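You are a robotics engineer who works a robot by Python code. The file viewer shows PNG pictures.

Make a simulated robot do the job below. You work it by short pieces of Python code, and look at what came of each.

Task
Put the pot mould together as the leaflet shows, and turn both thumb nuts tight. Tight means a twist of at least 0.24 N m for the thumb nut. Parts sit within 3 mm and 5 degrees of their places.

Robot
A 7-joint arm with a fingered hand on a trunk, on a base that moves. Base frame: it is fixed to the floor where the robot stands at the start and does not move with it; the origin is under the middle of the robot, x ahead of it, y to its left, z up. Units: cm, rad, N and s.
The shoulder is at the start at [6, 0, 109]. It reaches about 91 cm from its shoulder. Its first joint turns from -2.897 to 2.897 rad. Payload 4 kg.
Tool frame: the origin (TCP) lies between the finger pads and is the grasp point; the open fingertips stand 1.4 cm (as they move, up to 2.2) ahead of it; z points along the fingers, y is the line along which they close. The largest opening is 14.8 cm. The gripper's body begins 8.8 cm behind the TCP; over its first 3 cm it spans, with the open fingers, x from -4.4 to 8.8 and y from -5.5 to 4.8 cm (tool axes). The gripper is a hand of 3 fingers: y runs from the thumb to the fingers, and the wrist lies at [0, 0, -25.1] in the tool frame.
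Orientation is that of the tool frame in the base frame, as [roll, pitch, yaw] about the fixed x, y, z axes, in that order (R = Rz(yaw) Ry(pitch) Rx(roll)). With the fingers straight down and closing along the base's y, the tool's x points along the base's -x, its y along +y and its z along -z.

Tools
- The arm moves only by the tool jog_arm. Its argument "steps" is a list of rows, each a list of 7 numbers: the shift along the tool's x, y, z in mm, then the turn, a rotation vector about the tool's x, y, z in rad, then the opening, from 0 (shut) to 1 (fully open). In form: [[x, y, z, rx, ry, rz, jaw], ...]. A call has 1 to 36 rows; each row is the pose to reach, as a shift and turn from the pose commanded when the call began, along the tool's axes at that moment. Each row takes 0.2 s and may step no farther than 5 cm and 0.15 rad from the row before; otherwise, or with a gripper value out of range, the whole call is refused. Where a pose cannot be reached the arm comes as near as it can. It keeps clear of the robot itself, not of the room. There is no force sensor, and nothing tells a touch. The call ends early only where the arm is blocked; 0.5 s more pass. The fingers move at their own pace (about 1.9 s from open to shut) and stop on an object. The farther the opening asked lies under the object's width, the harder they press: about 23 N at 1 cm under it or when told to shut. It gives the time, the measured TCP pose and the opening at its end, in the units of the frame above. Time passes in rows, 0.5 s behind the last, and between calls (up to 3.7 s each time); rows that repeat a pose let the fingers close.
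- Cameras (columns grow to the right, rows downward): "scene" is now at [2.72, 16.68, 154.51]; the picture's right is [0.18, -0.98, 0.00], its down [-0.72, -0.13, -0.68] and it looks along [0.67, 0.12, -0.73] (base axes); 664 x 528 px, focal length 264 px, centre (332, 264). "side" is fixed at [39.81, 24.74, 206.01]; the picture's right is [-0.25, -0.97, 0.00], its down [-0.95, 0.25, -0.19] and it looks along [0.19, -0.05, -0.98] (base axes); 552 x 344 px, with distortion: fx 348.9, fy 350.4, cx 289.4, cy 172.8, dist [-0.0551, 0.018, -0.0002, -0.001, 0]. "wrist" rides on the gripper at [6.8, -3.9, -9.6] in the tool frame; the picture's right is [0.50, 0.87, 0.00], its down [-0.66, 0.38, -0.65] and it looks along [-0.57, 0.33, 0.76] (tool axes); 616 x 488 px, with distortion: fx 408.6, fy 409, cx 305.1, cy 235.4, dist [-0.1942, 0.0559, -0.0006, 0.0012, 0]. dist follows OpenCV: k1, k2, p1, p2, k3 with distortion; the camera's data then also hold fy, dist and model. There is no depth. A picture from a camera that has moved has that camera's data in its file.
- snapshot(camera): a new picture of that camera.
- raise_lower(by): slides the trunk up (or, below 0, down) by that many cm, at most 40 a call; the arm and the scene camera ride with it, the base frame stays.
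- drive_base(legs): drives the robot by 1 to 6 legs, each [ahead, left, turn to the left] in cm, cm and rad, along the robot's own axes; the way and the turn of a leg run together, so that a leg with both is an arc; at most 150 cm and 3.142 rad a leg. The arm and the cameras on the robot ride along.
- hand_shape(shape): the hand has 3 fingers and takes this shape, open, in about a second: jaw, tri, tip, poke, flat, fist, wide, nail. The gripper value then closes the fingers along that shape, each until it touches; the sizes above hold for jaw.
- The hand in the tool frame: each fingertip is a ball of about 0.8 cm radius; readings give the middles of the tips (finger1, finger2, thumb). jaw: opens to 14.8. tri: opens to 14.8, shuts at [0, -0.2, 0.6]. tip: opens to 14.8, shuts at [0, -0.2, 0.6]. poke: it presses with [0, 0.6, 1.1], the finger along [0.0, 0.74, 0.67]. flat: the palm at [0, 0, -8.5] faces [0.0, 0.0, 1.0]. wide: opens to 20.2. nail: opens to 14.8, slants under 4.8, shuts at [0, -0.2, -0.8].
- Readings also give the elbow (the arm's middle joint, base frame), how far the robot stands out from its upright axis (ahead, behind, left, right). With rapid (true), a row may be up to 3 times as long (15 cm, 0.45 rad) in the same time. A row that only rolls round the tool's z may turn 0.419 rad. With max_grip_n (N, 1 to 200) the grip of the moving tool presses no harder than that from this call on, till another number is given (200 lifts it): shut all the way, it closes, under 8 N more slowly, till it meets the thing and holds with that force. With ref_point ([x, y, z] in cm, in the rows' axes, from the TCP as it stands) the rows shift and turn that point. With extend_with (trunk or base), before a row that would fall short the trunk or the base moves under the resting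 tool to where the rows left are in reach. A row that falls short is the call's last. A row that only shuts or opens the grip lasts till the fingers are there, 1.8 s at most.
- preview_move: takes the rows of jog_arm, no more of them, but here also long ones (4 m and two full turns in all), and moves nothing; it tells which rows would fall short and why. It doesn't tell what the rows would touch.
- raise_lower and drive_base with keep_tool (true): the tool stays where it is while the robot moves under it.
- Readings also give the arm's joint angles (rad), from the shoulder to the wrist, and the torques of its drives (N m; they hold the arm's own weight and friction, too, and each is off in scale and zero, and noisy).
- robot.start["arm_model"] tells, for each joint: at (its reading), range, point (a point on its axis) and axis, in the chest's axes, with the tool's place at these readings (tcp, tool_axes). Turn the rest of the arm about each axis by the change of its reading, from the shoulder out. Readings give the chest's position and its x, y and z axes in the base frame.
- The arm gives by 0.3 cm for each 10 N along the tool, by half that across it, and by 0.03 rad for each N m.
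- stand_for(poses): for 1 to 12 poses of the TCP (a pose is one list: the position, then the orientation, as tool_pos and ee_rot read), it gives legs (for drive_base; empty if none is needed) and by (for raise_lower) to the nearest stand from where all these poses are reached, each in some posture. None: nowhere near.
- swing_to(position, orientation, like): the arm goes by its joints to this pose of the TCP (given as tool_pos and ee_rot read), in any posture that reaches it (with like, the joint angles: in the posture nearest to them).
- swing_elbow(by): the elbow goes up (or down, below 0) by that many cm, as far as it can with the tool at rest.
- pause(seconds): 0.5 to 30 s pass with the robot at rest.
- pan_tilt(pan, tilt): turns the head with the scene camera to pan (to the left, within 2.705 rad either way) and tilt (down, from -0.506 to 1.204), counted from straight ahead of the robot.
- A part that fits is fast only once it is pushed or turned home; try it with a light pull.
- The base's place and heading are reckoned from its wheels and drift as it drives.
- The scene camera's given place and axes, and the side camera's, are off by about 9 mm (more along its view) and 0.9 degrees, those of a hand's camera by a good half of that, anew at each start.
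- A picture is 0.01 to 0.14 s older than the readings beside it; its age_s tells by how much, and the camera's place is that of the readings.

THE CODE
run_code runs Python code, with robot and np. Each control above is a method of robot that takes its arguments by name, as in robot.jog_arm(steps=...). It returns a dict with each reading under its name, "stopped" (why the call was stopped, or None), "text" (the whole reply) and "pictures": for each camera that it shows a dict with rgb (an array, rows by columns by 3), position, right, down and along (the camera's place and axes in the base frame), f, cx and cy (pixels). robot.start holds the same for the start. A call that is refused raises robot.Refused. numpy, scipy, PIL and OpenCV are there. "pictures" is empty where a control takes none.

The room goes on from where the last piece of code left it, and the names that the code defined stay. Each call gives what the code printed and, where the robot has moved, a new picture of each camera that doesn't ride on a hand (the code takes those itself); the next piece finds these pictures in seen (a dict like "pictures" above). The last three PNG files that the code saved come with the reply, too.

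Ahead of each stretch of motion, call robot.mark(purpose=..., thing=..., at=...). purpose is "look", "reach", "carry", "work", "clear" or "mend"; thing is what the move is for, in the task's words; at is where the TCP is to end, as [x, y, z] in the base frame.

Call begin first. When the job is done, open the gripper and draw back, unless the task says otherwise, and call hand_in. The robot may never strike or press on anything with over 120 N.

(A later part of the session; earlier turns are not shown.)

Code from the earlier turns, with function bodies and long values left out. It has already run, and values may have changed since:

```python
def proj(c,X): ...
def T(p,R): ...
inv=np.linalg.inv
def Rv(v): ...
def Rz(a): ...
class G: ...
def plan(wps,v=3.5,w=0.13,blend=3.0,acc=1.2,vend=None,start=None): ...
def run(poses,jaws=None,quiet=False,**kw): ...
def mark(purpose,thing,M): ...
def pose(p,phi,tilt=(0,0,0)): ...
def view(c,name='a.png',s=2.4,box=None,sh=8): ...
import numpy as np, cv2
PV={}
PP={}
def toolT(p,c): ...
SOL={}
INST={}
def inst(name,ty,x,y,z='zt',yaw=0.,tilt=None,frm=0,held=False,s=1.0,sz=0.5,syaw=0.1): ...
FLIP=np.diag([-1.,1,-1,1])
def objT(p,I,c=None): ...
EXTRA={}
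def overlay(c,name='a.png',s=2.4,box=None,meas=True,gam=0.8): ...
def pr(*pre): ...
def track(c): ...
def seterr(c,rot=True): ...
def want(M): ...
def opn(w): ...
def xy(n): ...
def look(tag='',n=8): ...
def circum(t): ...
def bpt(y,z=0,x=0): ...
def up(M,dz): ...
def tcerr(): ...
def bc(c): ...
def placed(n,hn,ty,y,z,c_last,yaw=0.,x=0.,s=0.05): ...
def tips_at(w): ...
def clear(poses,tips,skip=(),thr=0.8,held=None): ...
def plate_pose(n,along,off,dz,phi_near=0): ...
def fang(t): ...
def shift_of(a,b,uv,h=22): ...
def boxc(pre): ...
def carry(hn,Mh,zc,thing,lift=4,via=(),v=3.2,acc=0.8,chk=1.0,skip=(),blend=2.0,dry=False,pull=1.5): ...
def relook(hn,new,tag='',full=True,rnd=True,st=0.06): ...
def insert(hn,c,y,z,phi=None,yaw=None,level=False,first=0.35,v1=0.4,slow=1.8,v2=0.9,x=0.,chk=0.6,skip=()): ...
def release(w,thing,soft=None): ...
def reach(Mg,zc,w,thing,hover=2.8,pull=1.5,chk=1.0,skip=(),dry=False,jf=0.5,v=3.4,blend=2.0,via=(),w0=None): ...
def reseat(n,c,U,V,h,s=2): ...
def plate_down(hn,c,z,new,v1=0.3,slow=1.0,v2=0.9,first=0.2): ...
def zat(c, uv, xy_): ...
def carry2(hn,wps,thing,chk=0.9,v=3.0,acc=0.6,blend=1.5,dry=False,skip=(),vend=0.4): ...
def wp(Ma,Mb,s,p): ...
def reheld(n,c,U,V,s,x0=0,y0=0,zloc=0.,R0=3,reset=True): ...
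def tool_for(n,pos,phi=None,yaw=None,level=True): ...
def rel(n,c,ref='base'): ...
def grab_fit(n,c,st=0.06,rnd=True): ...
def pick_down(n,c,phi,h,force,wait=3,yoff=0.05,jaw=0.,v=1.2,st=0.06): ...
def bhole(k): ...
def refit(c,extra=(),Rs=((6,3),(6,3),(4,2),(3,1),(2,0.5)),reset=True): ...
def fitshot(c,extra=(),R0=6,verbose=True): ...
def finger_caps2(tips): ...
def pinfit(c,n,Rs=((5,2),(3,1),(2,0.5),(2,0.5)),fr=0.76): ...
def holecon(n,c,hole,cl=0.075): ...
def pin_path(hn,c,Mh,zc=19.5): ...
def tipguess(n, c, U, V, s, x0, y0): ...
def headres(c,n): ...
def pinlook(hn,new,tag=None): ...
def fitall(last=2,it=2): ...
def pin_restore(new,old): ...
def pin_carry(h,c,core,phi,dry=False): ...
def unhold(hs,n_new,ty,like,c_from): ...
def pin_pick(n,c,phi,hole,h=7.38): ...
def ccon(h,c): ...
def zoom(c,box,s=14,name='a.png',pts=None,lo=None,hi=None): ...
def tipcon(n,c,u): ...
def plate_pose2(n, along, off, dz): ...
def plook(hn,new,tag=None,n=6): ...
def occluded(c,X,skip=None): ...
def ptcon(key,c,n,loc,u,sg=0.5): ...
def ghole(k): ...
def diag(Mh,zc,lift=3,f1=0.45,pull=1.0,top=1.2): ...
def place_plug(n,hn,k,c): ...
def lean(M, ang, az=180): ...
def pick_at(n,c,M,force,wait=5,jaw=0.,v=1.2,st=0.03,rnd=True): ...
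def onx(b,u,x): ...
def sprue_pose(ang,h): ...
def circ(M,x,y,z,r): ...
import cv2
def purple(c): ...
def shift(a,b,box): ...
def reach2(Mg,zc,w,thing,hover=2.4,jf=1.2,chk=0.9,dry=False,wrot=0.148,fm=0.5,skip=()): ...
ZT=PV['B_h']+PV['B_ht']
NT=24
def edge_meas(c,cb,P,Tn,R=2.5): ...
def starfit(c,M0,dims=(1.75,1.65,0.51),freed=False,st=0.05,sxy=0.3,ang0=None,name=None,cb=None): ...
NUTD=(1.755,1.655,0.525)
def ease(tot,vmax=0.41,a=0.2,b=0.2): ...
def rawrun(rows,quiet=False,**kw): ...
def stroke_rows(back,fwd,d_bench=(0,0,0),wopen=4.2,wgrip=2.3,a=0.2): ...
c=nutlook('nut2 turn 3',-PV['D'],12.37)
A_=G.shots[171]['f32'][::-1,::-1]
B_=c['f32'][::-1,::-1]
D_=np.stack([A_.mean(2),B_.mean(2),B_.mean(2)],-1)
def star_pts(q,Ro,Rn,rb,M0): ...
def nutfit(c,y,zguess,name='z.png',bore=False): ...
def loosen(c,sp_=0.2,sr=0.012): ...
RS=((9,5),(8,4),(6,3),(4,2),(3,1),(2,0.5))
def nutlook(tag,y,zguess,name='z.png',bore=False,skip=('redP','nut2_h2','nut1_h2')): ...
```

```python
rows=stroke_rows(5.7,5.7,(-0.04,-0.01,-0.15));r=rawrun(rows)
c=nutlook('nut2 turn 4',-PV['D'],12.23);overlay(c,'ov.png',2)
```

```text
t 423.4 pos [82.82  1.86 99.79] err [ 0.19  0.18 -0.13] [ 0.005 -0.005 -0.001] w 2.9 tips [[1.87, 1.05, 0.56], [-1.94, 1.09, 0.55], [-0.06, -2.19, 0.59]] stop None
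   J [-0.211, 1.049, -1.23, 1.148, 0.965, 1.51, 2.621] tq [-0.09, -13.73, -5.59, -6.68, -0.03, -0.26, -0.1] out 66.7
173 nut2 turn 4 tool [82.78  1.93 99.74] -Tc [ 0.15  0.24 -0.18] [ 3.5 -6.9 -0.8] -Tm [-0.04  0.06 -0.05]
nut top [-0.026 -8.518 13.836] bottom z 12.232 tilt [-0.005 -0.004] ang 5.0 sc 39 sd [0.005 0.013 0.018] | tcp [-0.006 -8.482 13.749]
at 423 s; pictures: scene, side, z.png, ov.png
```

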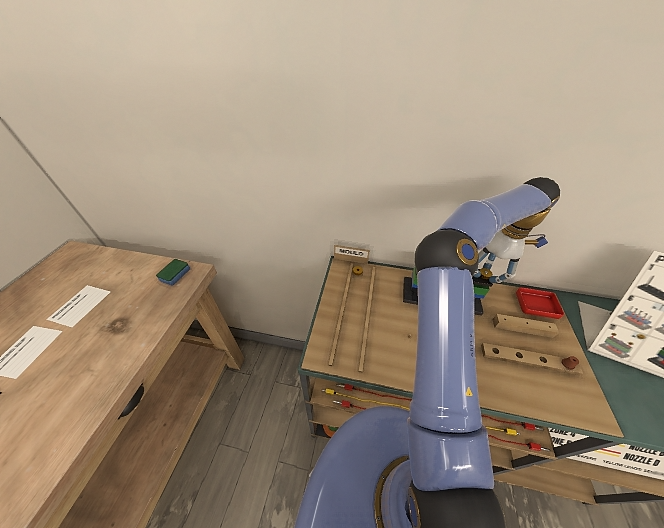

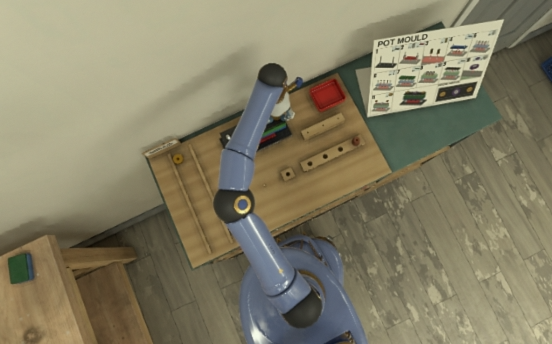

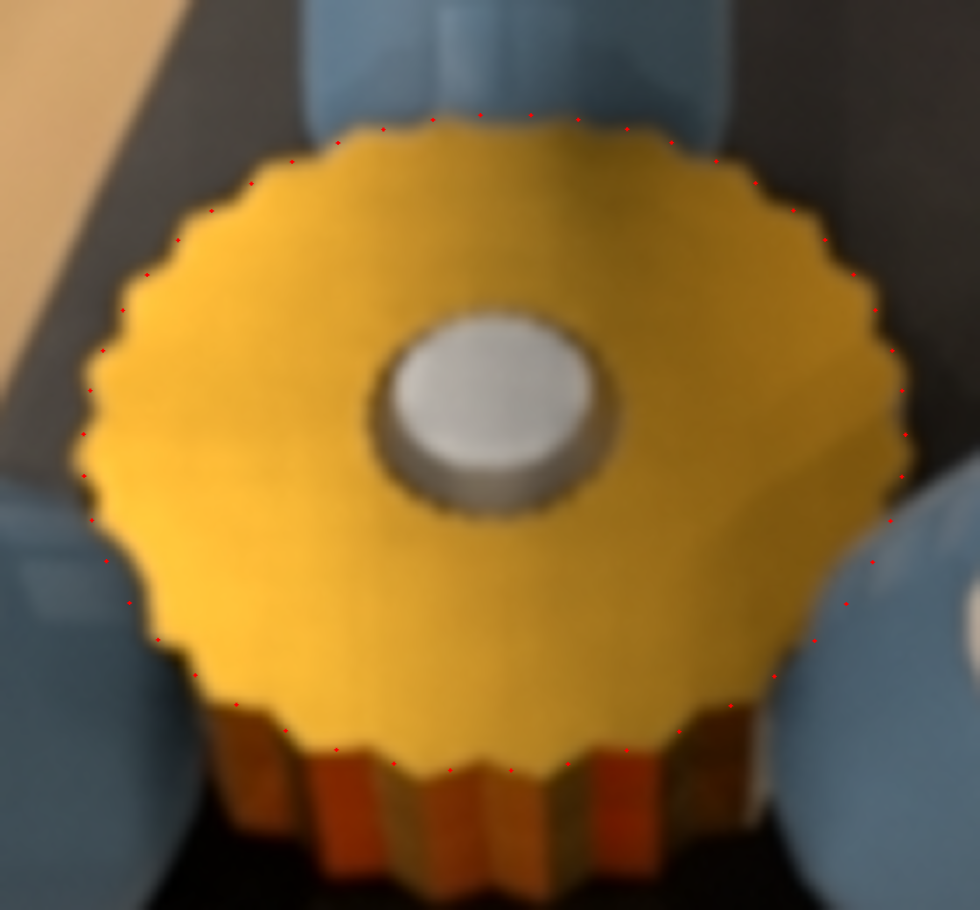

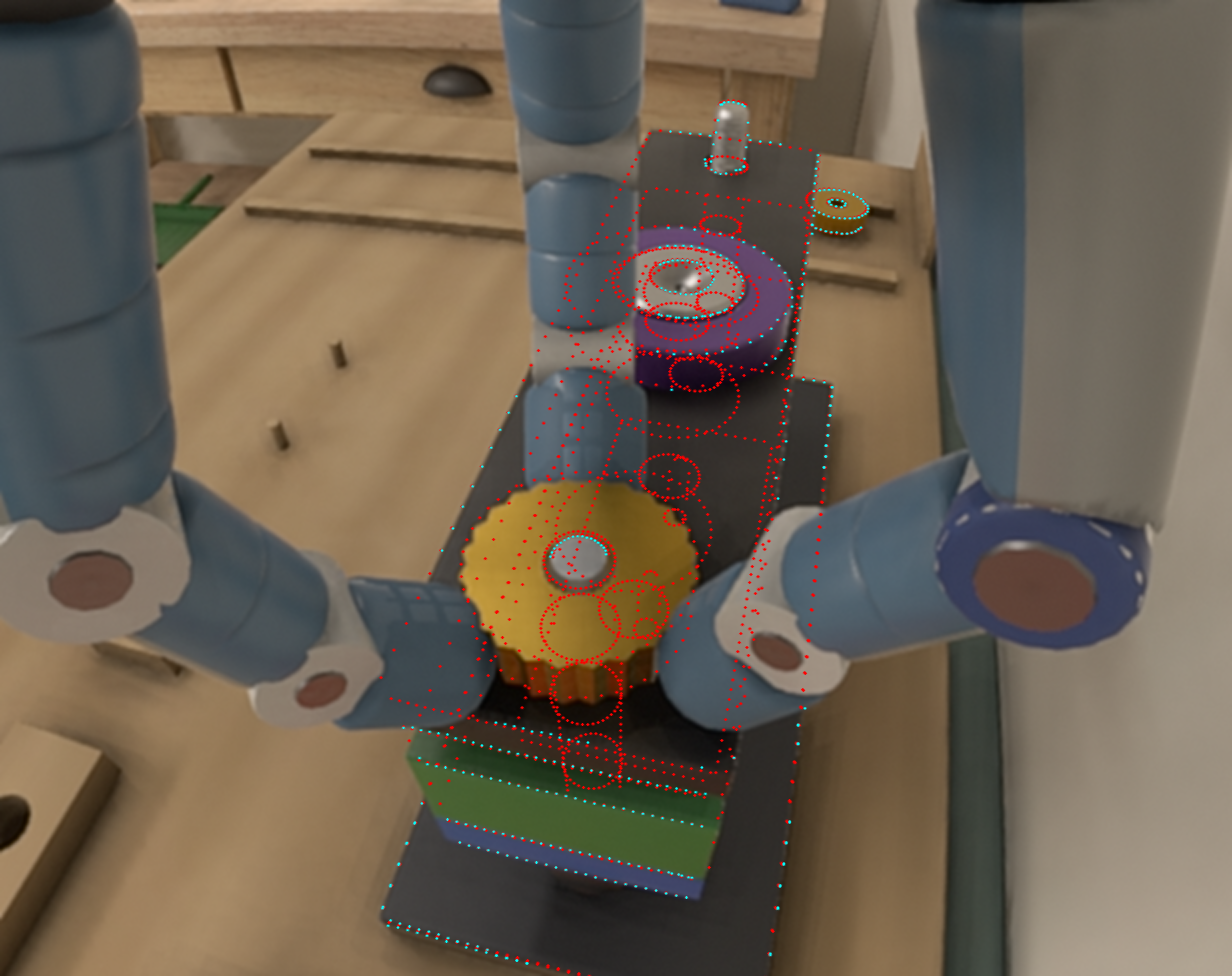

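```python
I=placed('nutR','nut2_h2','nut',-PV['D'],12.23,c,x=-0.02,s=0.05)
import io,contextlib
def clr(poses,tips,**kw):
    b=io.StringIO()
    with contextlib.redirect_stdout(b): clear(poses,tips,thr=3,**kw)
    d=eval(b.getvalue()[6:]);d={k:float(v.split('@')[0]) for k,v in d.items() if not k.endswith('table')}
    return sorted(d.items(),key=lambda t:t[1])[:3]
for ln in (0,0.06,0.12):
    for phi in (-140,-130,-120,-110,-100,-90,-80,-20,-10,0,10,20,30):
        M=lean(pose([*xy('nut1'),PV['zt']+1.7],phi),ln)
        M[0,3]-=0.55*ln
        print(ln,phi,clr([up(M,2),M],tips_at(4.2),skip=('nut1',)))
```

```text
0 -140 [('f1-sign', -1.4), ('thtip-railA', -0.38), ('th-railA', 0.2)]
0 -130 [('f1-sign', -1.15), ('thtip-railA', -0.22), ('th-railA', 0.21)]
0 -120 [('f1-sign', -0.74), ('f1tip-railA', 0.05), ('thtip-railA', 0.12)]
0 -110 [('f1tip-railA', -0.27), ('f1-sign', -0.19), ('f1-railA', 0.2)]
0 -100 [('f1tip-railA', -0.38), ('f1-railA', 0.2), ('f1-sign', 0.5)]
0 -90 [('f1tip-railA', -0.38), ('f1-railA', 0.2), ('f1-sign', 1.29)]
0 -80 [('f1tip-railA', -0.38), ('f1-railA', 0.2), ('f2-sign', 0.91)]
0 -20 [('f2-sign', -1.4), ('f1tip-railA', -0.38), ('f1-railA', 0.2)]
0 -10 [('f2-sign', -1.15), ('f1tip-railA', -0.22), ('f1-railA', 0.21)]
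0 0 [('f2-sign', -0.74), ('f2tip-railA', 0.05), ('f1tip-railA', 0.12)]
0 10 [('f2tip-railA', -0.27), ('f2-sign', -0.19), ('f2-railA', 0.2)]
0 20 [('f2tip-railA', -0.38), ('f2-railA', 0.2), ('f2-sign', 0.5)]
0 30 [('f2tip-railA', -0.38), ('f2-railA', 0.2), ('f2-sign', 1.29)]
0.06 -140 [('f1-sign', -1.09), ('thtip-railA', -0.49), ('th-railA', 0.07)]
0.06 -130 [('f1-sign', -0.84), ('thtip-railA', -0.31), ('th-railA', 0.07)]
0.06 -120 [('f1-sign', -0.43), ('thtip-railA', 0.06), ('f1tip-railA', 0.14)]
0.06 -110 [('f1tip-railA', -0.15), ('f1-sign', 0.12), ('f1-railA', 0.35)]
0.06 -100 [('f1tip-railA', -0.27), ('f1-railA', 0.32), ('f1-sign', 0.8)]
0.06 -90 [('f1tip-railA', -0.29), ('f1-railA', 0.3), ('f2-railB', 1.45)]
0.06 -80 [('f1tip-railA', -0.32), ('f1-railA', 0.27), ('f2-sign', 1.16)]
0.06 -20 [('f2-sign', -1.09), ('f1tip-railA', -0.49), ('f1-railA', 0.07)]
0.06 -10 [('f2-sign', -0.84), ('f1tip-railA', -0.31), ('f1-railA', 0.07)]
0.06 0 [('f2-sign', -0.43), ('f1tip-railA', 0.06), ('f2tip-railA', 0.14)]
0.06 10 [('f2tip-railA', -0.15), ('f2-sign', 0.12), ('f2-railA', 0.35)]
0.06 20 [('f2tip-railA', -0.27), ('f2-railA', 0.32), ('f2-sign', 0.8)]
0.06 30 [('f2tip-railA', -0.29), ('f2-railA', 0.3), ('th-railB', 1.45)]
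0.12 -140 [('f1-sign', -0.67), ('thtip-railA', -0.6), ('th-railA', -0.05)]
0.12 -130 [('f1-sign', -0.47), ('thtip-railA', -0.37), ('th-railA', -0.08)]
0.12 -120 [('f1-sign', -0.09), ('thtip-railA', 0.02), ('th-railA', 0.08)]
0.12 -110 [('f1tip-railA', -0.03), ('th-railA', 0.43), ('f1-sign', 0.44)]
0.12 -100 [('f1tip-railA', -0.15), ('f1-railA', 0.45), ('th-railA', 0.9)]
0.12 -90 [('f1tip-railA', -0.2), ('f1-railA', 0.39), ('th-railA', 1.42)]
0.12 -80 [('f1tip-railA', -0.26), ('f1-railA', 0.33), ('f2-sign', 1.43)]
0.12 -20 [('f2-sign', -0.67), ('f1tip-railA', -0.6), ('f1-railA', -0.05)]
0.12 -10 [('f2-sign', -0.47), ('f1tip-railA', -0.37), ('f1-railA', -0.08)]
0.12 0 [('f2-sign', -0.09), ('f1tip-railA', 0.02), ('f1-railA', 0.08)]
0.12 10 [('f2tip-railA', -0.03), ('f1-railA', 0.43), ('f2-sign', 0.44)]
0.12 20 [('f2tip-railA', -0.15), ('f2-railA', 0.45), ('f1-railA', 0.9)]
0.12 30 [('f2tip-railA', -0.2), ('f2-railA', 0.39), ('f1-railA', 1.42)]
at 423 s; pictures: none, as the robot has not moved
```

```python
ims=[]
for i,box in ((150,(250,140,470,330)),(156,(240,100,460,290)),(162,(330,190,550,380))):
    s_=G.shots[i];cb=bc(s_);MR=objT(PV,INST['railA'])
    xs=np.linspace(8,20,25);P=np.vstack([np.c_[xs,0*xs+y_,0*xs+z_,0*xs+1] for y_,z_ in ((-0.45,0.68),(0.45,0.68),(-0.45,0),(0.45,0))])
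    P=(MR@P.T).T[:,:3];zoom(s_,box,s=5,name='r%d.png'%i,pts=proj(cb,P))
```

```text
at 423 s; pictures: r150.png, r156.png, r162.png
```

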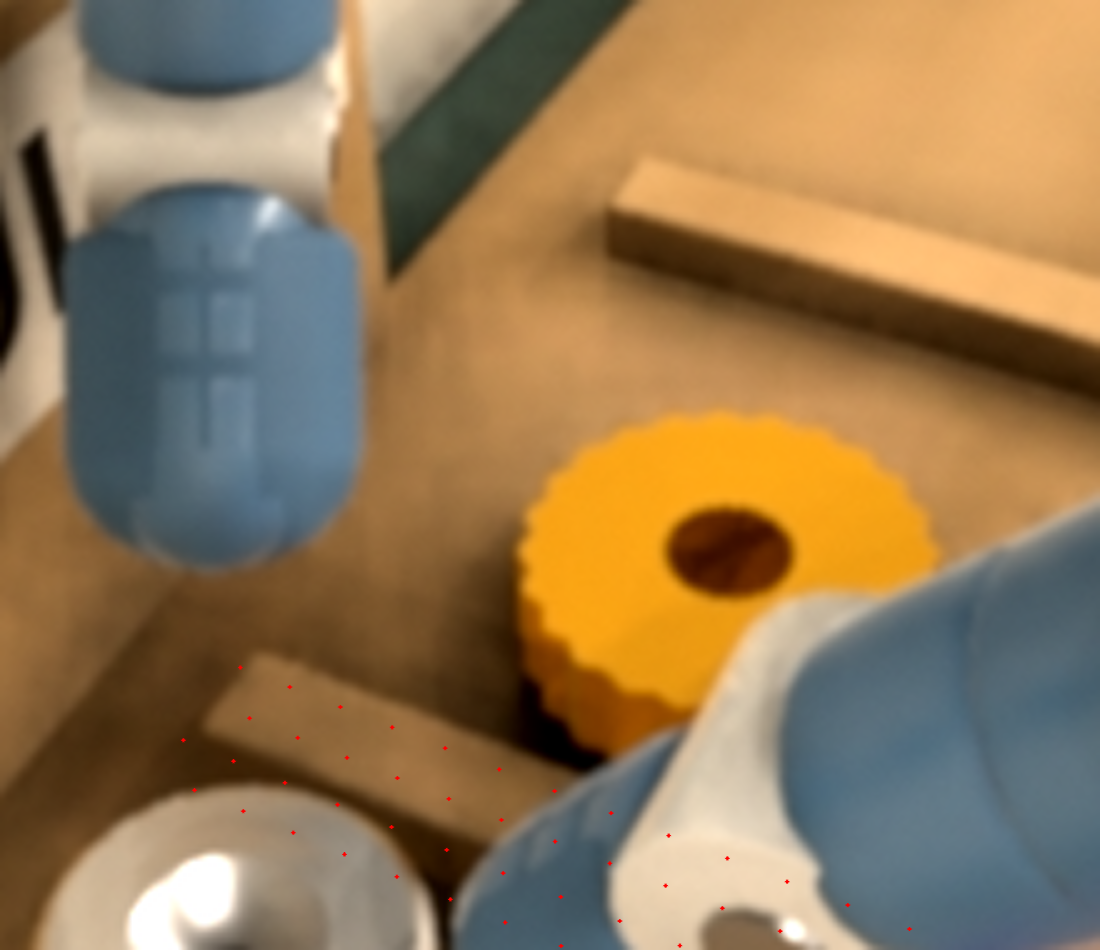

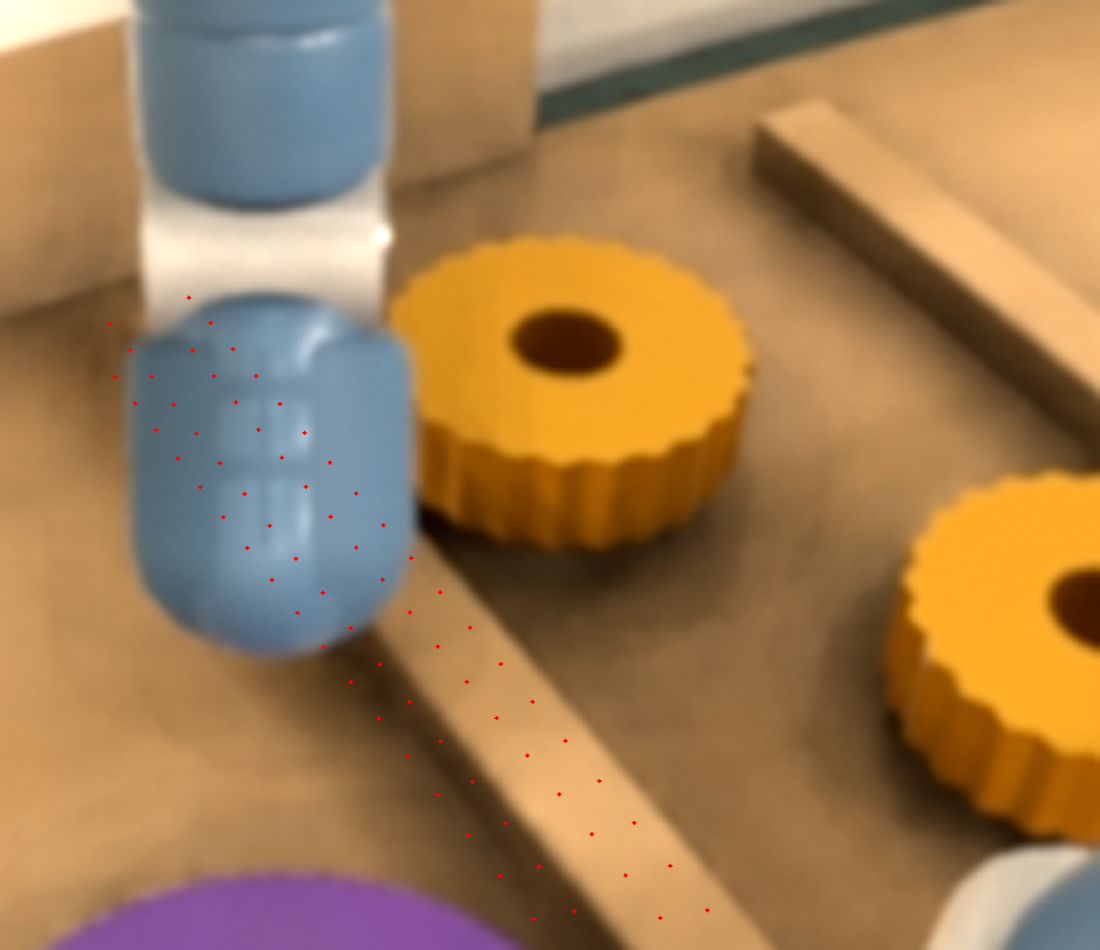

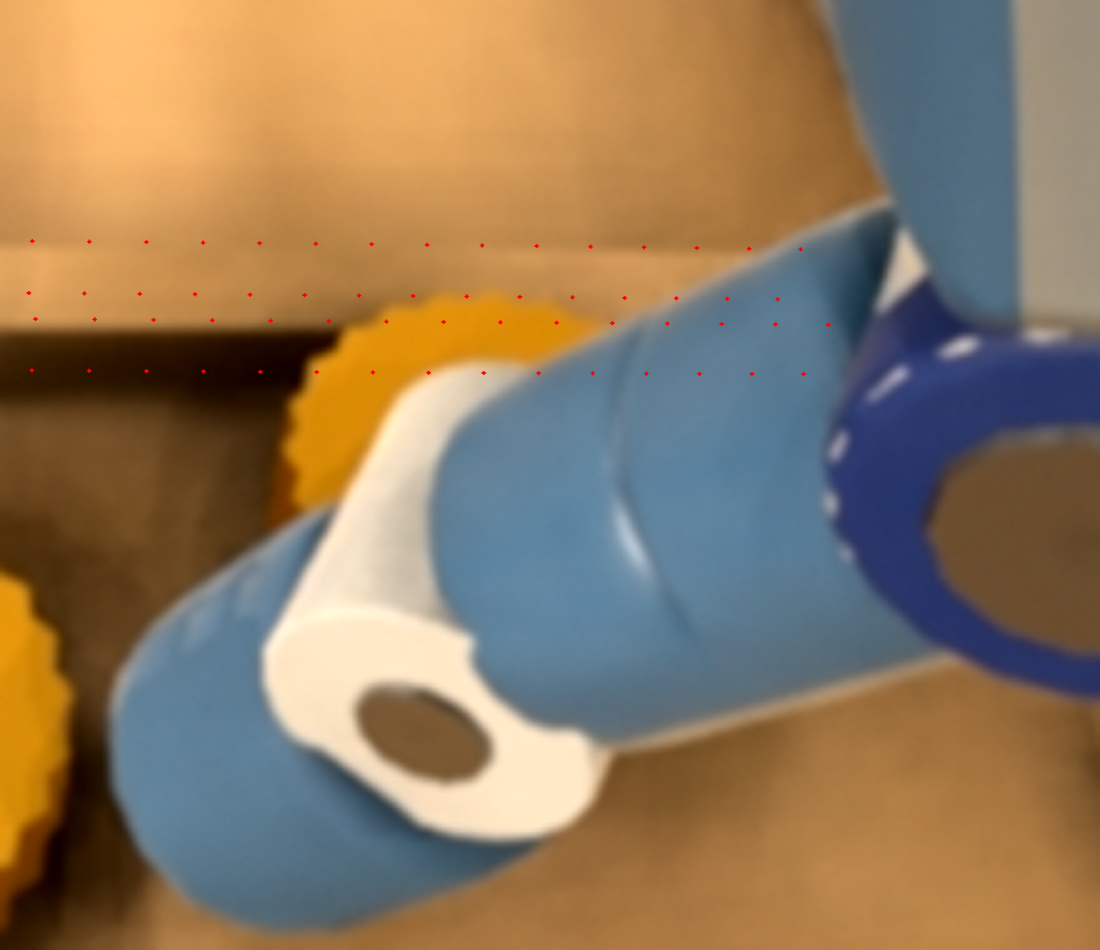

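```python
PV['railA.y']=41.05;PP['railA.y']=(41.05,0.01);PV['railB.y']=33.05;PP['railB.y']=(33.05,0.01);SOL['rail']=[('b',0,0,0,0.73,40,0.9)]
def phi_of(M): return np.degrees(np.arctan2(M[1,1],M[0,1]))-90
print(phi_of(G.Tc),phi_of(pose([0,0,0],-95)),G.Tc.round(3))
tcerr();nx,ny=xy('nut1');zt=PV['zt']
Mg=want(pose([nx,ny,zt+2.16],-95));A=G.Tc.copy();p0=-287.5
wps=[up(A,2.0),pose([82.6,4.5,103.0],p0+18),pose([82.4,14,103.7],p0+75),pose([83.0,24,103.7],p0+130),pose([86.6,36.5,96.0],-103),up(Mg,3.6),up(Mg,2.0)]
poses,pg=plan(wps,v=3.4,w=0.146,acc=0.8,vend=0.6,blend=1.5);print(len(poses))
clear(poses[1:],tips_at(4.2),thr=1.5)
print(np.array([[*p[:3,3],phi_of(p)] for p in poses]).round(1))
u=np.array([np.cos(np.radians(235)),np.sin(np.radians(235)),0])
prof=[(0,2.16),(0.3,2.15),(0.62,2.11),(0.92,2.0),(1.17,1.85),(1.3,1.68)]
for s_,h_ in prof:
    M=pose(np.array([nx,ny,zt+h_])+s_*u,-95);print(s_,clr([M,M],tips_at(3.85),skip=('nut1',)))
```

```text
72.54926779977663 -95.0 [[-0.3   -0.954  0.    82.631]
 [-0.954  0.3    0.     1.684]
 [ 0.     0.    -1.    99.92 ]
 [ 0.     0.     0.     1.   ]]
29
clear {'f1tip-nut1': '1.42@99%', 'f1tip-nutR': '1.14@0%', 'f2tip-nut1': '1.50@99%', 'f2tip-nutR': '1.17@0%', 'thtip-nut1': '1.48@99%', 'thtip-nutR': '1.02@0%'}
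[[  82.6    1.7  100.7   72.5]
 [  82.6    2.   101.9   74.1]
 [  82.6    2.8  102.4   79.9]
 [  82.6    4.   102.8   87.6]
 [  82.6    5.4  103.1 -264.3]
 [  82.6    6.7  103.2 -256.1]
 [  82.5    8.1  103.3 -248. ]
 [  82.5    9.4  103.4 -239.8]
 [  82.5   10.8  103.5 -231.7]
 [  82.4   12.2  103.6 -223.5]
 [  82.4   13.5  103.7 -215.4]
 [  82.5   15.   103.7 -207.2]
 [  82.5   16.4  103.7 -199.1]
 [  82.6   17.9  103.7 -190.9]
 [  82.7   19.4  103.7 -182.8]
 [  82.8   20.9  103.7 -174.6]
 [  82.9   22.4  103.7 -166.5]
 [  83.    23.9  103.6 -158.3]
 [  83.5   25.7  102.7 -150.2]
 [  84.    27.6  101.5 -142. ]
 [  84.6   29.4  100.4 -133.9]
 [  85.1   31.3   99.2 -125.7]
 [  85.6   33.2   98.1 -117.6]
 [  86.2   35.    96.9 -109.4]
 [  86.7   36.6   95.5 -102.4]
 [  87.3   37.5   93.5  -98.3]
 [  87.7   38.    91.8  -95.3]
 [  87.8   38.2   90.7  -95. ]
 [  87.8   38.2   90.1  -95. ]]
0 [('f1tip-railA', 0.03), ('f1-railA', 0.61), ('f1-sign', 0.94)]
0.3 [('f1tip-railA', 0.02), ('f1-railA', 0.6), ('f1-sign', 1.11)]
0.62 [('f1tip-railA', 0.05), ('f1-railA', 0.56), ('f1-sign', 1.3)]
0.92 [('f1tip-railA', 0.09), ('f1-railA', 0.48), ('f2-railB', 1.08)]
1.17 [('f1tip-railA', 0.15), ('f1-railA', 0.39), ('f2-railB', 0.82)]
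1.3 [('f1tip-railA', 0.16), ('f1-railA', 0.28), ('f2-railB', 0.63)]
at 423 s; pictures: none, as the robot has not moved
```

```python
release(4.2,'thumb nut');print(G.last['grip_width'])
wps[-1]=up(Mg,1.4);wps[-2]=up(Mg,3.2)
poses,pg=plan(wps,v=3.4,w=0.146,acc=0.8,vend=0.6,blend=1.5)
mark('reach','thumb nut',up(Mg,-0.5));run(poses);print(G.last['joint angles'],G.last['stands out'])
c=look('nut1 hover');fitshot(c);track(c);pr('nut1');overlay(c,'ov.png',2)
```

```text
3.91
 t 430.8 pos [87.89 38.26 89.42] err [ 0.08  0.07 -0.09] [-0.004 -0.002 -0.001] w 3.96 tips [[2.54, 1.4, 0.65], [-2.5, 1.52, 0.68], [0.02, -2.88, 0.55]] stop None
[-0.538, 1.084, -0.578, 0.941, 0.531, 1.241, 0.141] [70.3, 31.4, 33.8, 29.0]
174 nut1 hover tool [87.86 38.27 89.45] -Tc [ 0.06  0.07 -0.06] [-4.1 -2.   1.2] -Tm [-0.03  0.    0.03]
nut1 .x=87.843(12) .y=38.275(11) .a=-0.060(58)
at 431 s; pictures: scene, side, ov.png
```

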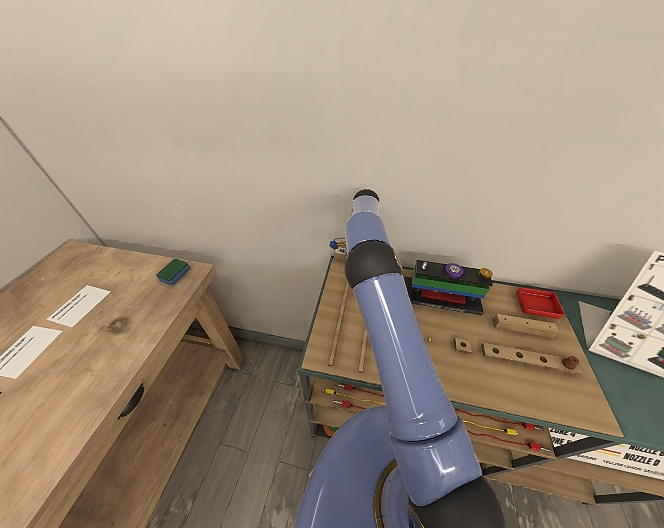

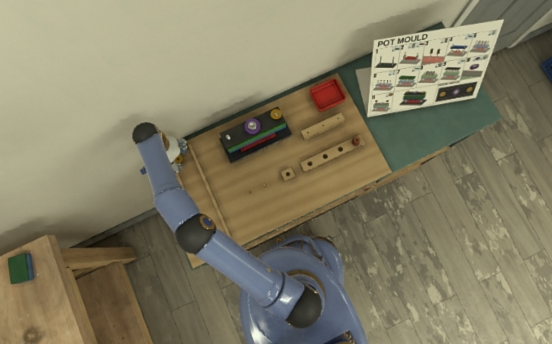

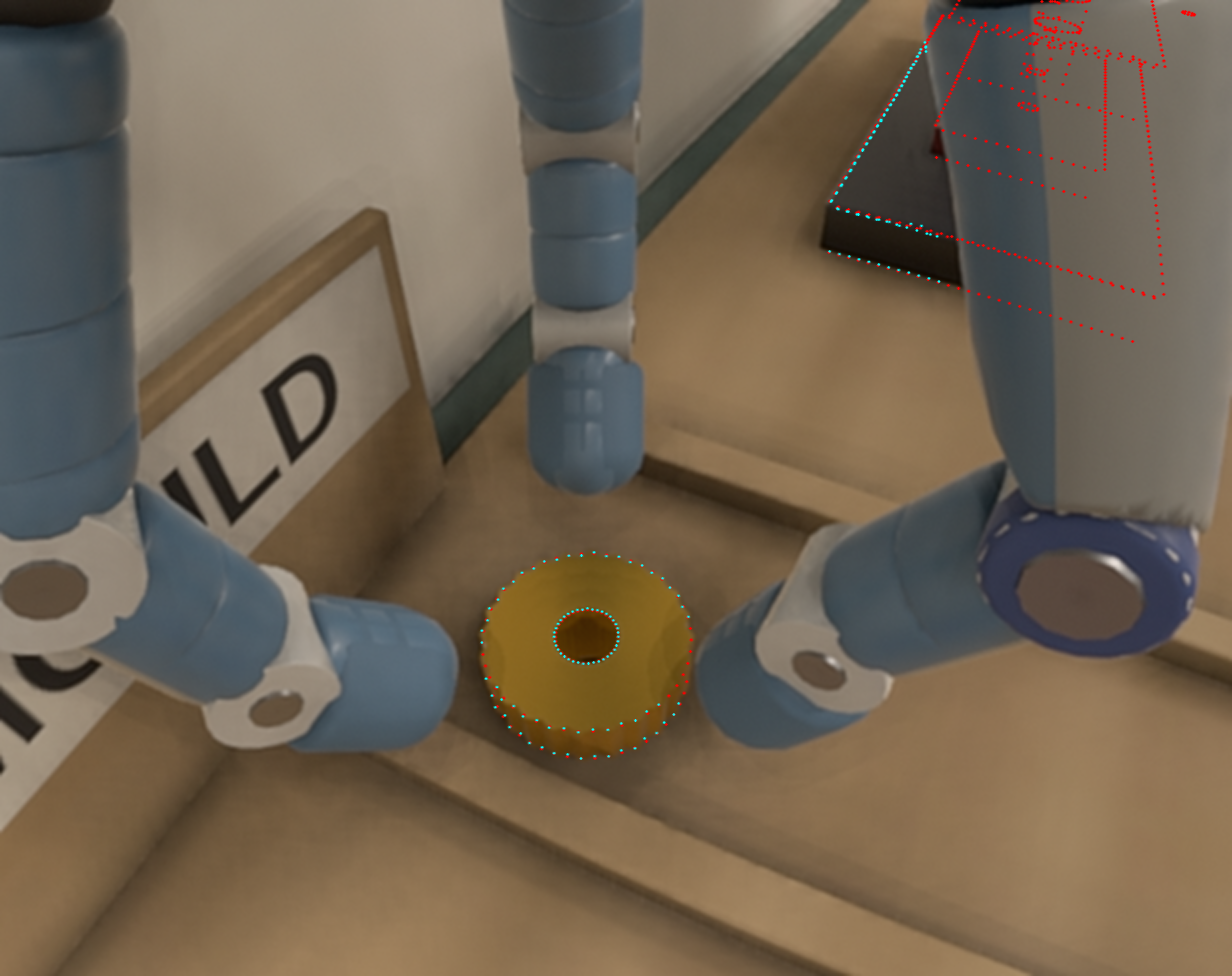

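```python
seterr(c,False);nx,ny=xy('nut1')
prof=[(0,3.1),(0,2.6),(0.05,2.22),(0.35,2.16),(0.7,2.11),(1.02,2.0),(1.27,1.84),(1.4,1.68)]
ps=[want(pose(np.array([nx,ny,zt+h_])+s_*u,-95)) for s_,h_ in prof]
js=[G.jaw]*2+[opn(3.8)]*6
run(ps+[ps[-1]]*4,js+[0.]*4,max_grip_n=10);print(G.last['joint torques'])
INST['nut1']['to']=c['id']
c=look('nut1 grip')
I=inst('nut1b','nut',nx+1.4*u[0],ny+1.4*u[1],z='zt',frm=c['id'],s=0.3) if False else None
fitshot(c);track(c)
M0=T([nx+1.4*u[0],ny+1.4*u[1],zt+1.604],np.eye(3));M,x,sd,sc=starfit(c,M0,dims=NUTD,name='z.png');print(M[:3,3]-[0,0,zt],x.round(3),sc)
print('nut top in tool',(inv(toolT(PV,c))@M)[:3,3]);view(c,'ov.png',2)
```

```text
t 434.0 pos [86.98 37.11 87.74] err [-0.01  0.05  0.01] [-0.004 -0.002 -0.001] w 2.84 tips [[2.29, 1.15, 0.59], [-1.69, 1.07, 0.57], [0.04, -2.1, 0.6]] stop None
[-0.28, -15.04, -2.87, -7.99, -0.08, -0.09, -0.08]
175 nut1 grip tool [87.01 37.21 87.72] -Tc [ 0.03  0.16 -0.01] [-3.6 -2.2  0.3] -Tm [ 0.03  0.1  -0.02]
[86.809 37.694  2.379] [-0.231  0.566  0.775  0.142  0.028  0.023  1.755  1.655  0.525] 15.22774
nut top in tool [ 0.464 -0.242 -0.648]
at 434 s; pictures: scene, side, z.png, ov.png
```

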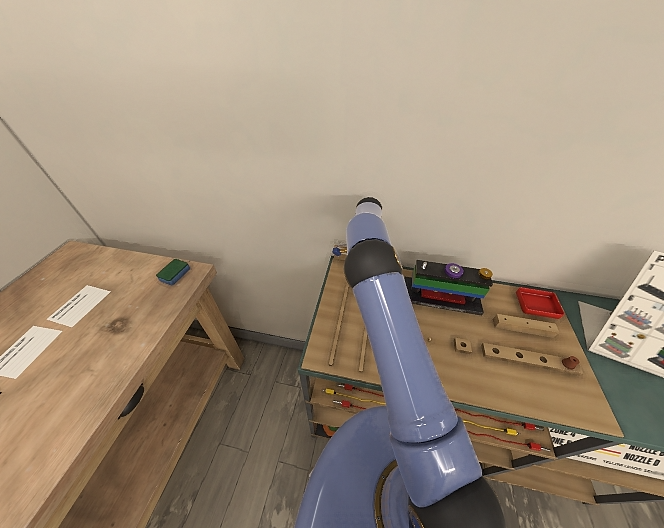

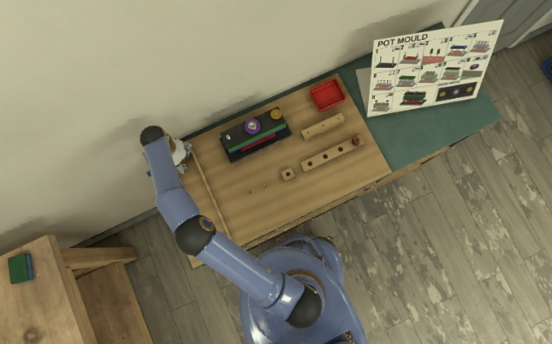

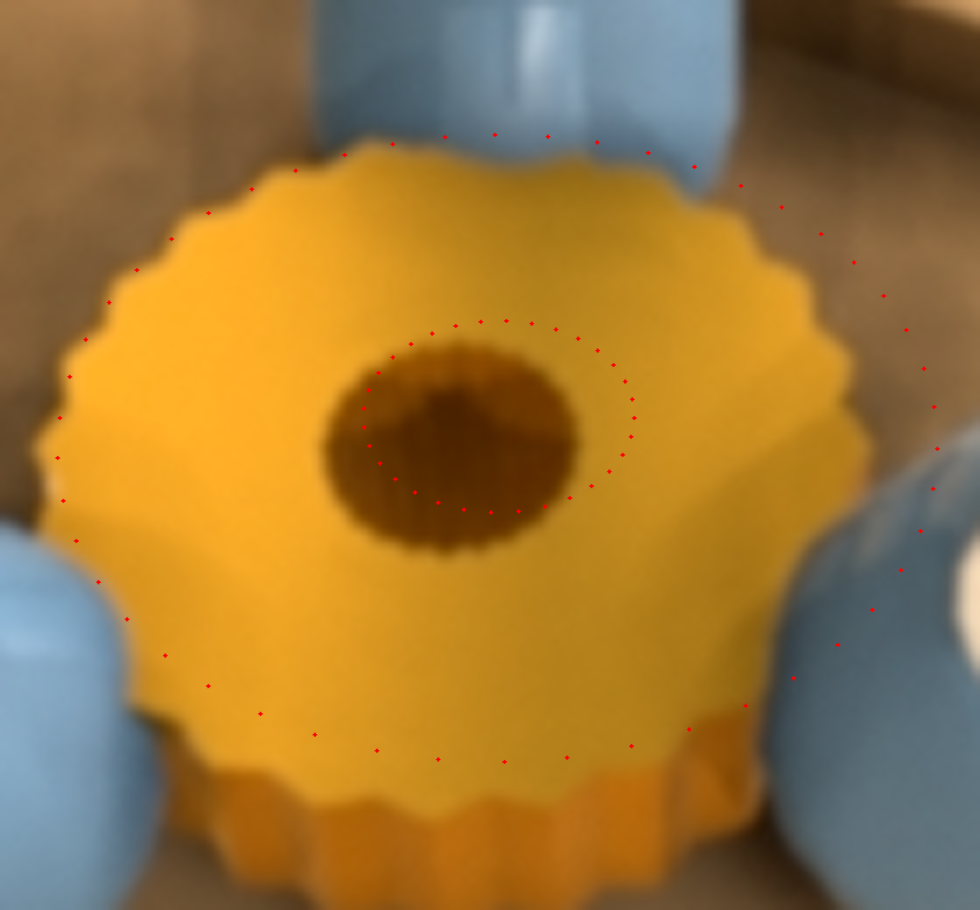

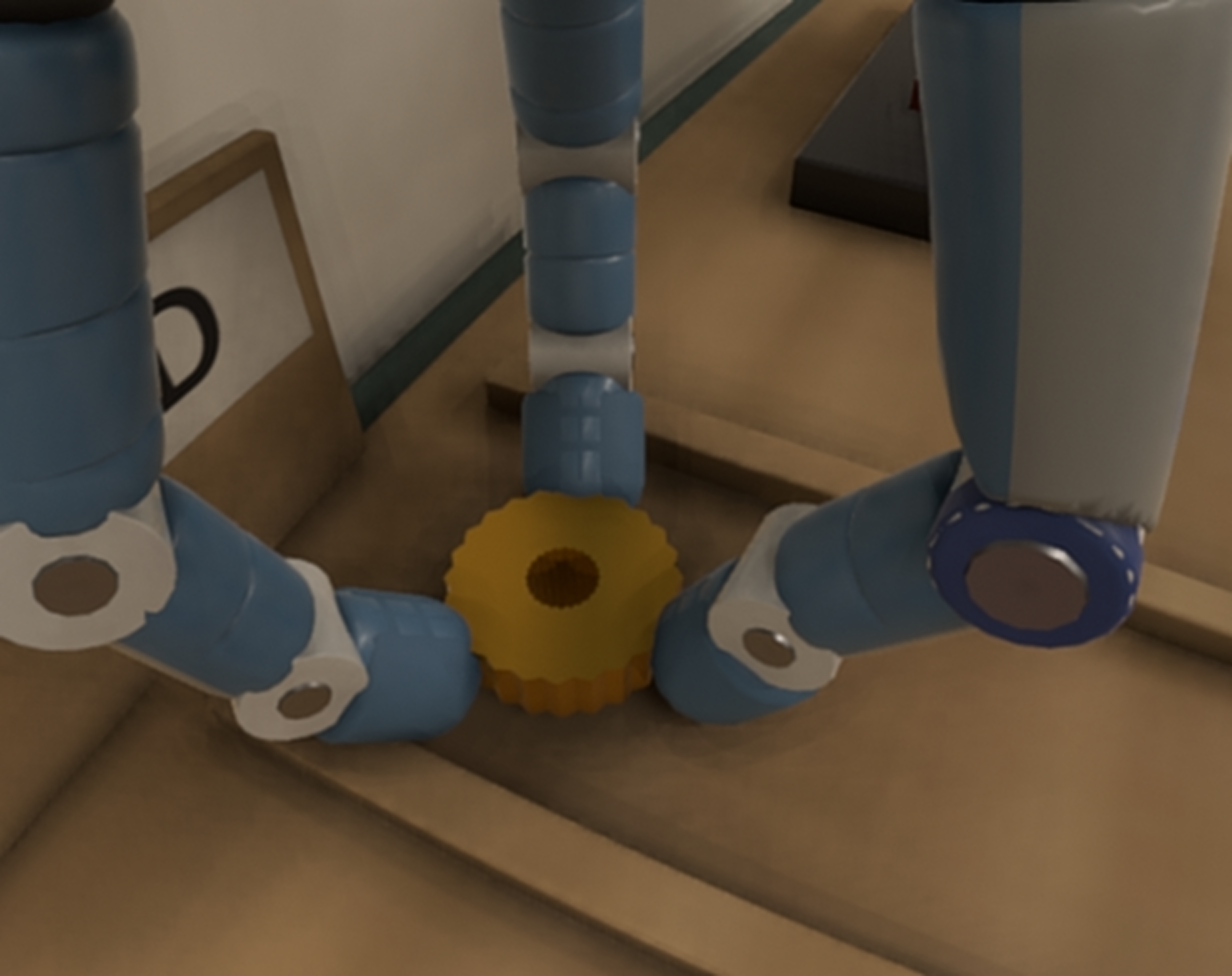

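```python
cc,rr_=circum(c['r']['fingertips']);print(cc,rr_)
Mt=toolT(PV,c);p=(Mt@[cc[0],cc[1],0,1])[:3];M0=T([p[0],p[1],zt+1.604],np.eye(3))
M,x,sd,sc=starfit(c,M0,dims=NUTD,name='z.png');print(M[:3,3]-[0,0,zt],x.round(3),sc)
Hn=inv(Mt)@M;print('nut top in tool',Hn[:3,3],Hn[:3,2])
```

```text
[0.32 0.11] 2.227609753374282
[87.18  37.472  1.686] [ 0.032 -0.046  0.082 -0.012 -0.005  0.175  1.755  1.655  0.525] 63.21353
nut top in tool [0.277 0.146 0.047] [ 0.008 -0.003 -1.   ]
at 434 s; pictures: z.png
```

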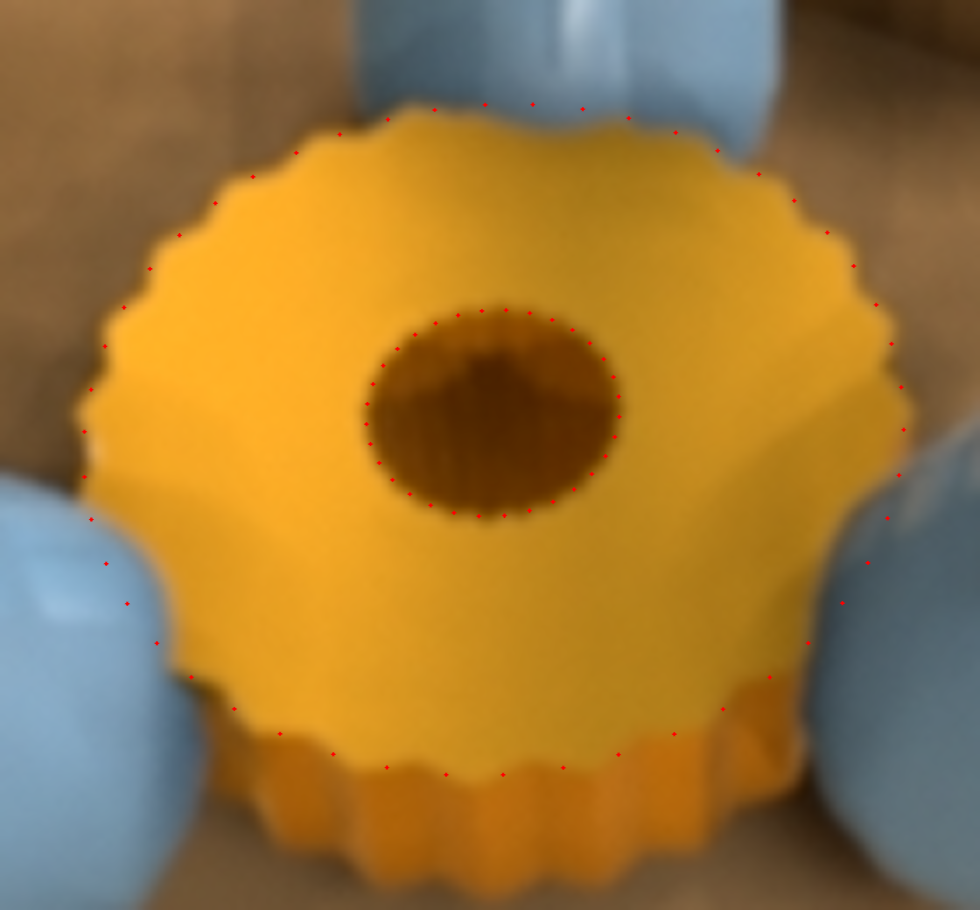

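```python
Mo=inv(Mt@FLIP)@M@T([0,0,-1.604],np.eye(3))
J=inst('nut1_h','nut',Mo[0,3],Mo[1,3],z=Mo[2,3],yaw=0.,tilt=(0.,0.,0.02),frm=c['id'],held=True,s=0.1,sz=0.1)
tcerr();G.e=np.array([0.08,0.17,-0.02])
Mh=want(tool_for('nut1_h',bpt(PV['D'],ZT+0.55,-0.015),phi=50,level=False));print(Mh.round(3))
A=G.Tc.copy()
wps=[up(A,3.0),pose([85.3,34.5,96.5],-72),pose([83.6,27.5,102.6],-15),pose([Mh[0,3],Mh[1,3]+1.2,103.5],38),up(Mh,0.9),Mh]
poses,pg=plan(wps,v=3.0,w=0.146,acc=0.6,vend=0.4,blend=1.5);print(len(poses))
clear(poses[2:],G.last['fingertips'],held='nut1_h',thr=1.6)
print(np.array([[*p[:3,3],phi_of(p)] for p in poses]).round(1))
```

```text
[[ -0.643  -0.766   0.     83.212]
 [ -0.766   0.643   0.     18.838]
 [  0.      0.     -1.    102.202]
 [  0.      0.      0.      1.   ]]
24
clear {'f2tip-base2': '1.42@98%', 'HELD-base2': '1.57@98%'}
[[ 87.   37.1  88.3 -95. ]
 [ 87.   37.   89.5 -95. ]
 [ 86.8  36.8  91.2 -93.1]
 [ 86.4  36.1  92.9 -86.5]
 [ 85.8  35.2  94.9 -78.2]
 [ 85.3  34.2  96.7 -70. ]
 [ 85.   33.2  97.6 -61.7]
 [ 84.7  32.2  98.5 -53.4]
 [ 84.5  31.2  99.4 -45.1]
 [ 84.3  30.2 100.3 -36.9]
 [ 84.   29.2 101.1 -28.6]
 [ 83.8  28.2 102.  -20.3]
 [ 83.6  27.1 102.6 -12. ]
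 [ 83.5  25.9 102.8  -3.8]
 [ 83.5  24.8 102.9   4.5]
 [ 83.4  23.6 103.1  12.8]
 [ 83.3  22.4 103.2  21.1]
 [ 83.3  21.3 103.3  28.8]
 [ 83.2  20.4 103.4  35.4]
 [ 83.2  19.7 103.4  40.9]
 [ 83.2  19.3 103.3  45.3]
 [ 83.2  19.  103.   48.7]
 [ 83.2  18.8 102.6  50. ]
 [ 83.2  18.8 102.2  50. ]]
at 434 s; pictures: none, as the robot has not moved
```

```python
mark('carry','thumb nut',up(Mh,-1.7));run(poses);print(G.last['joint angles'],G.last["joints allow a turn about the tool's z of"],G.last['joint torques'])
c=look('nut1 hover post');c['skip']={'redP','nut1_h'};refit(c,Rs=RS);track(c)
Mt=toolT(PV,c);M0=Mt@Hn;M0[:3,:3]=np.eye(3)
M,x,sd,sc=starfit(c,M0,dims=NUTD,name='z.png');MB=objT(PV,INST['base']);q=inv(MB)@M
print('top',q[:3,3],'bottom',(q@[0,0,-1.604,1])[:3],'tilt',x[3:5],sc,'tcp',(inv(MB)@Mt)[:3,3]);print('in tool',(inv(Mt)@M)[:3,3]);overlay(c,'ov.png',2)
```

```text
t 439.4 pos [ 83.28  18.96 102.27] err [0.07 0.12 0.07] [-0.004 -0.004 -0.004] w 2.9 tips [[2.29, 1.15, 0.59], [-1.79, 1.04, 0.5], [0.04, -2.1, 0.6]] stop None
[-0.084, 0.641, -0.188, 1.251, 0.115, 1.257, -2.541] [6.109, -0.524] [-0.32, -12.8, -0.66, -9.17, -0.15, -0.17, -0.1]
176 nut1 hover post tool [ 83.49  18.89 102.17] -Tc [ 0.28  0.05 -0.04] [-2.7 -3.2 -3.5] -Tm [ 0.22 -0.07 -0.1 ]
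top [ 0.192  8.381 16.102] bottom [ 0.207  8.411 14.499] tilt [ 0.018 -0.009] 62.11561 tcp [ 0.473  8.485 16.179]
in tool [0.258 0.151 0.076]
at 439 s; pictures: scene, side, z.png, ov.png
```

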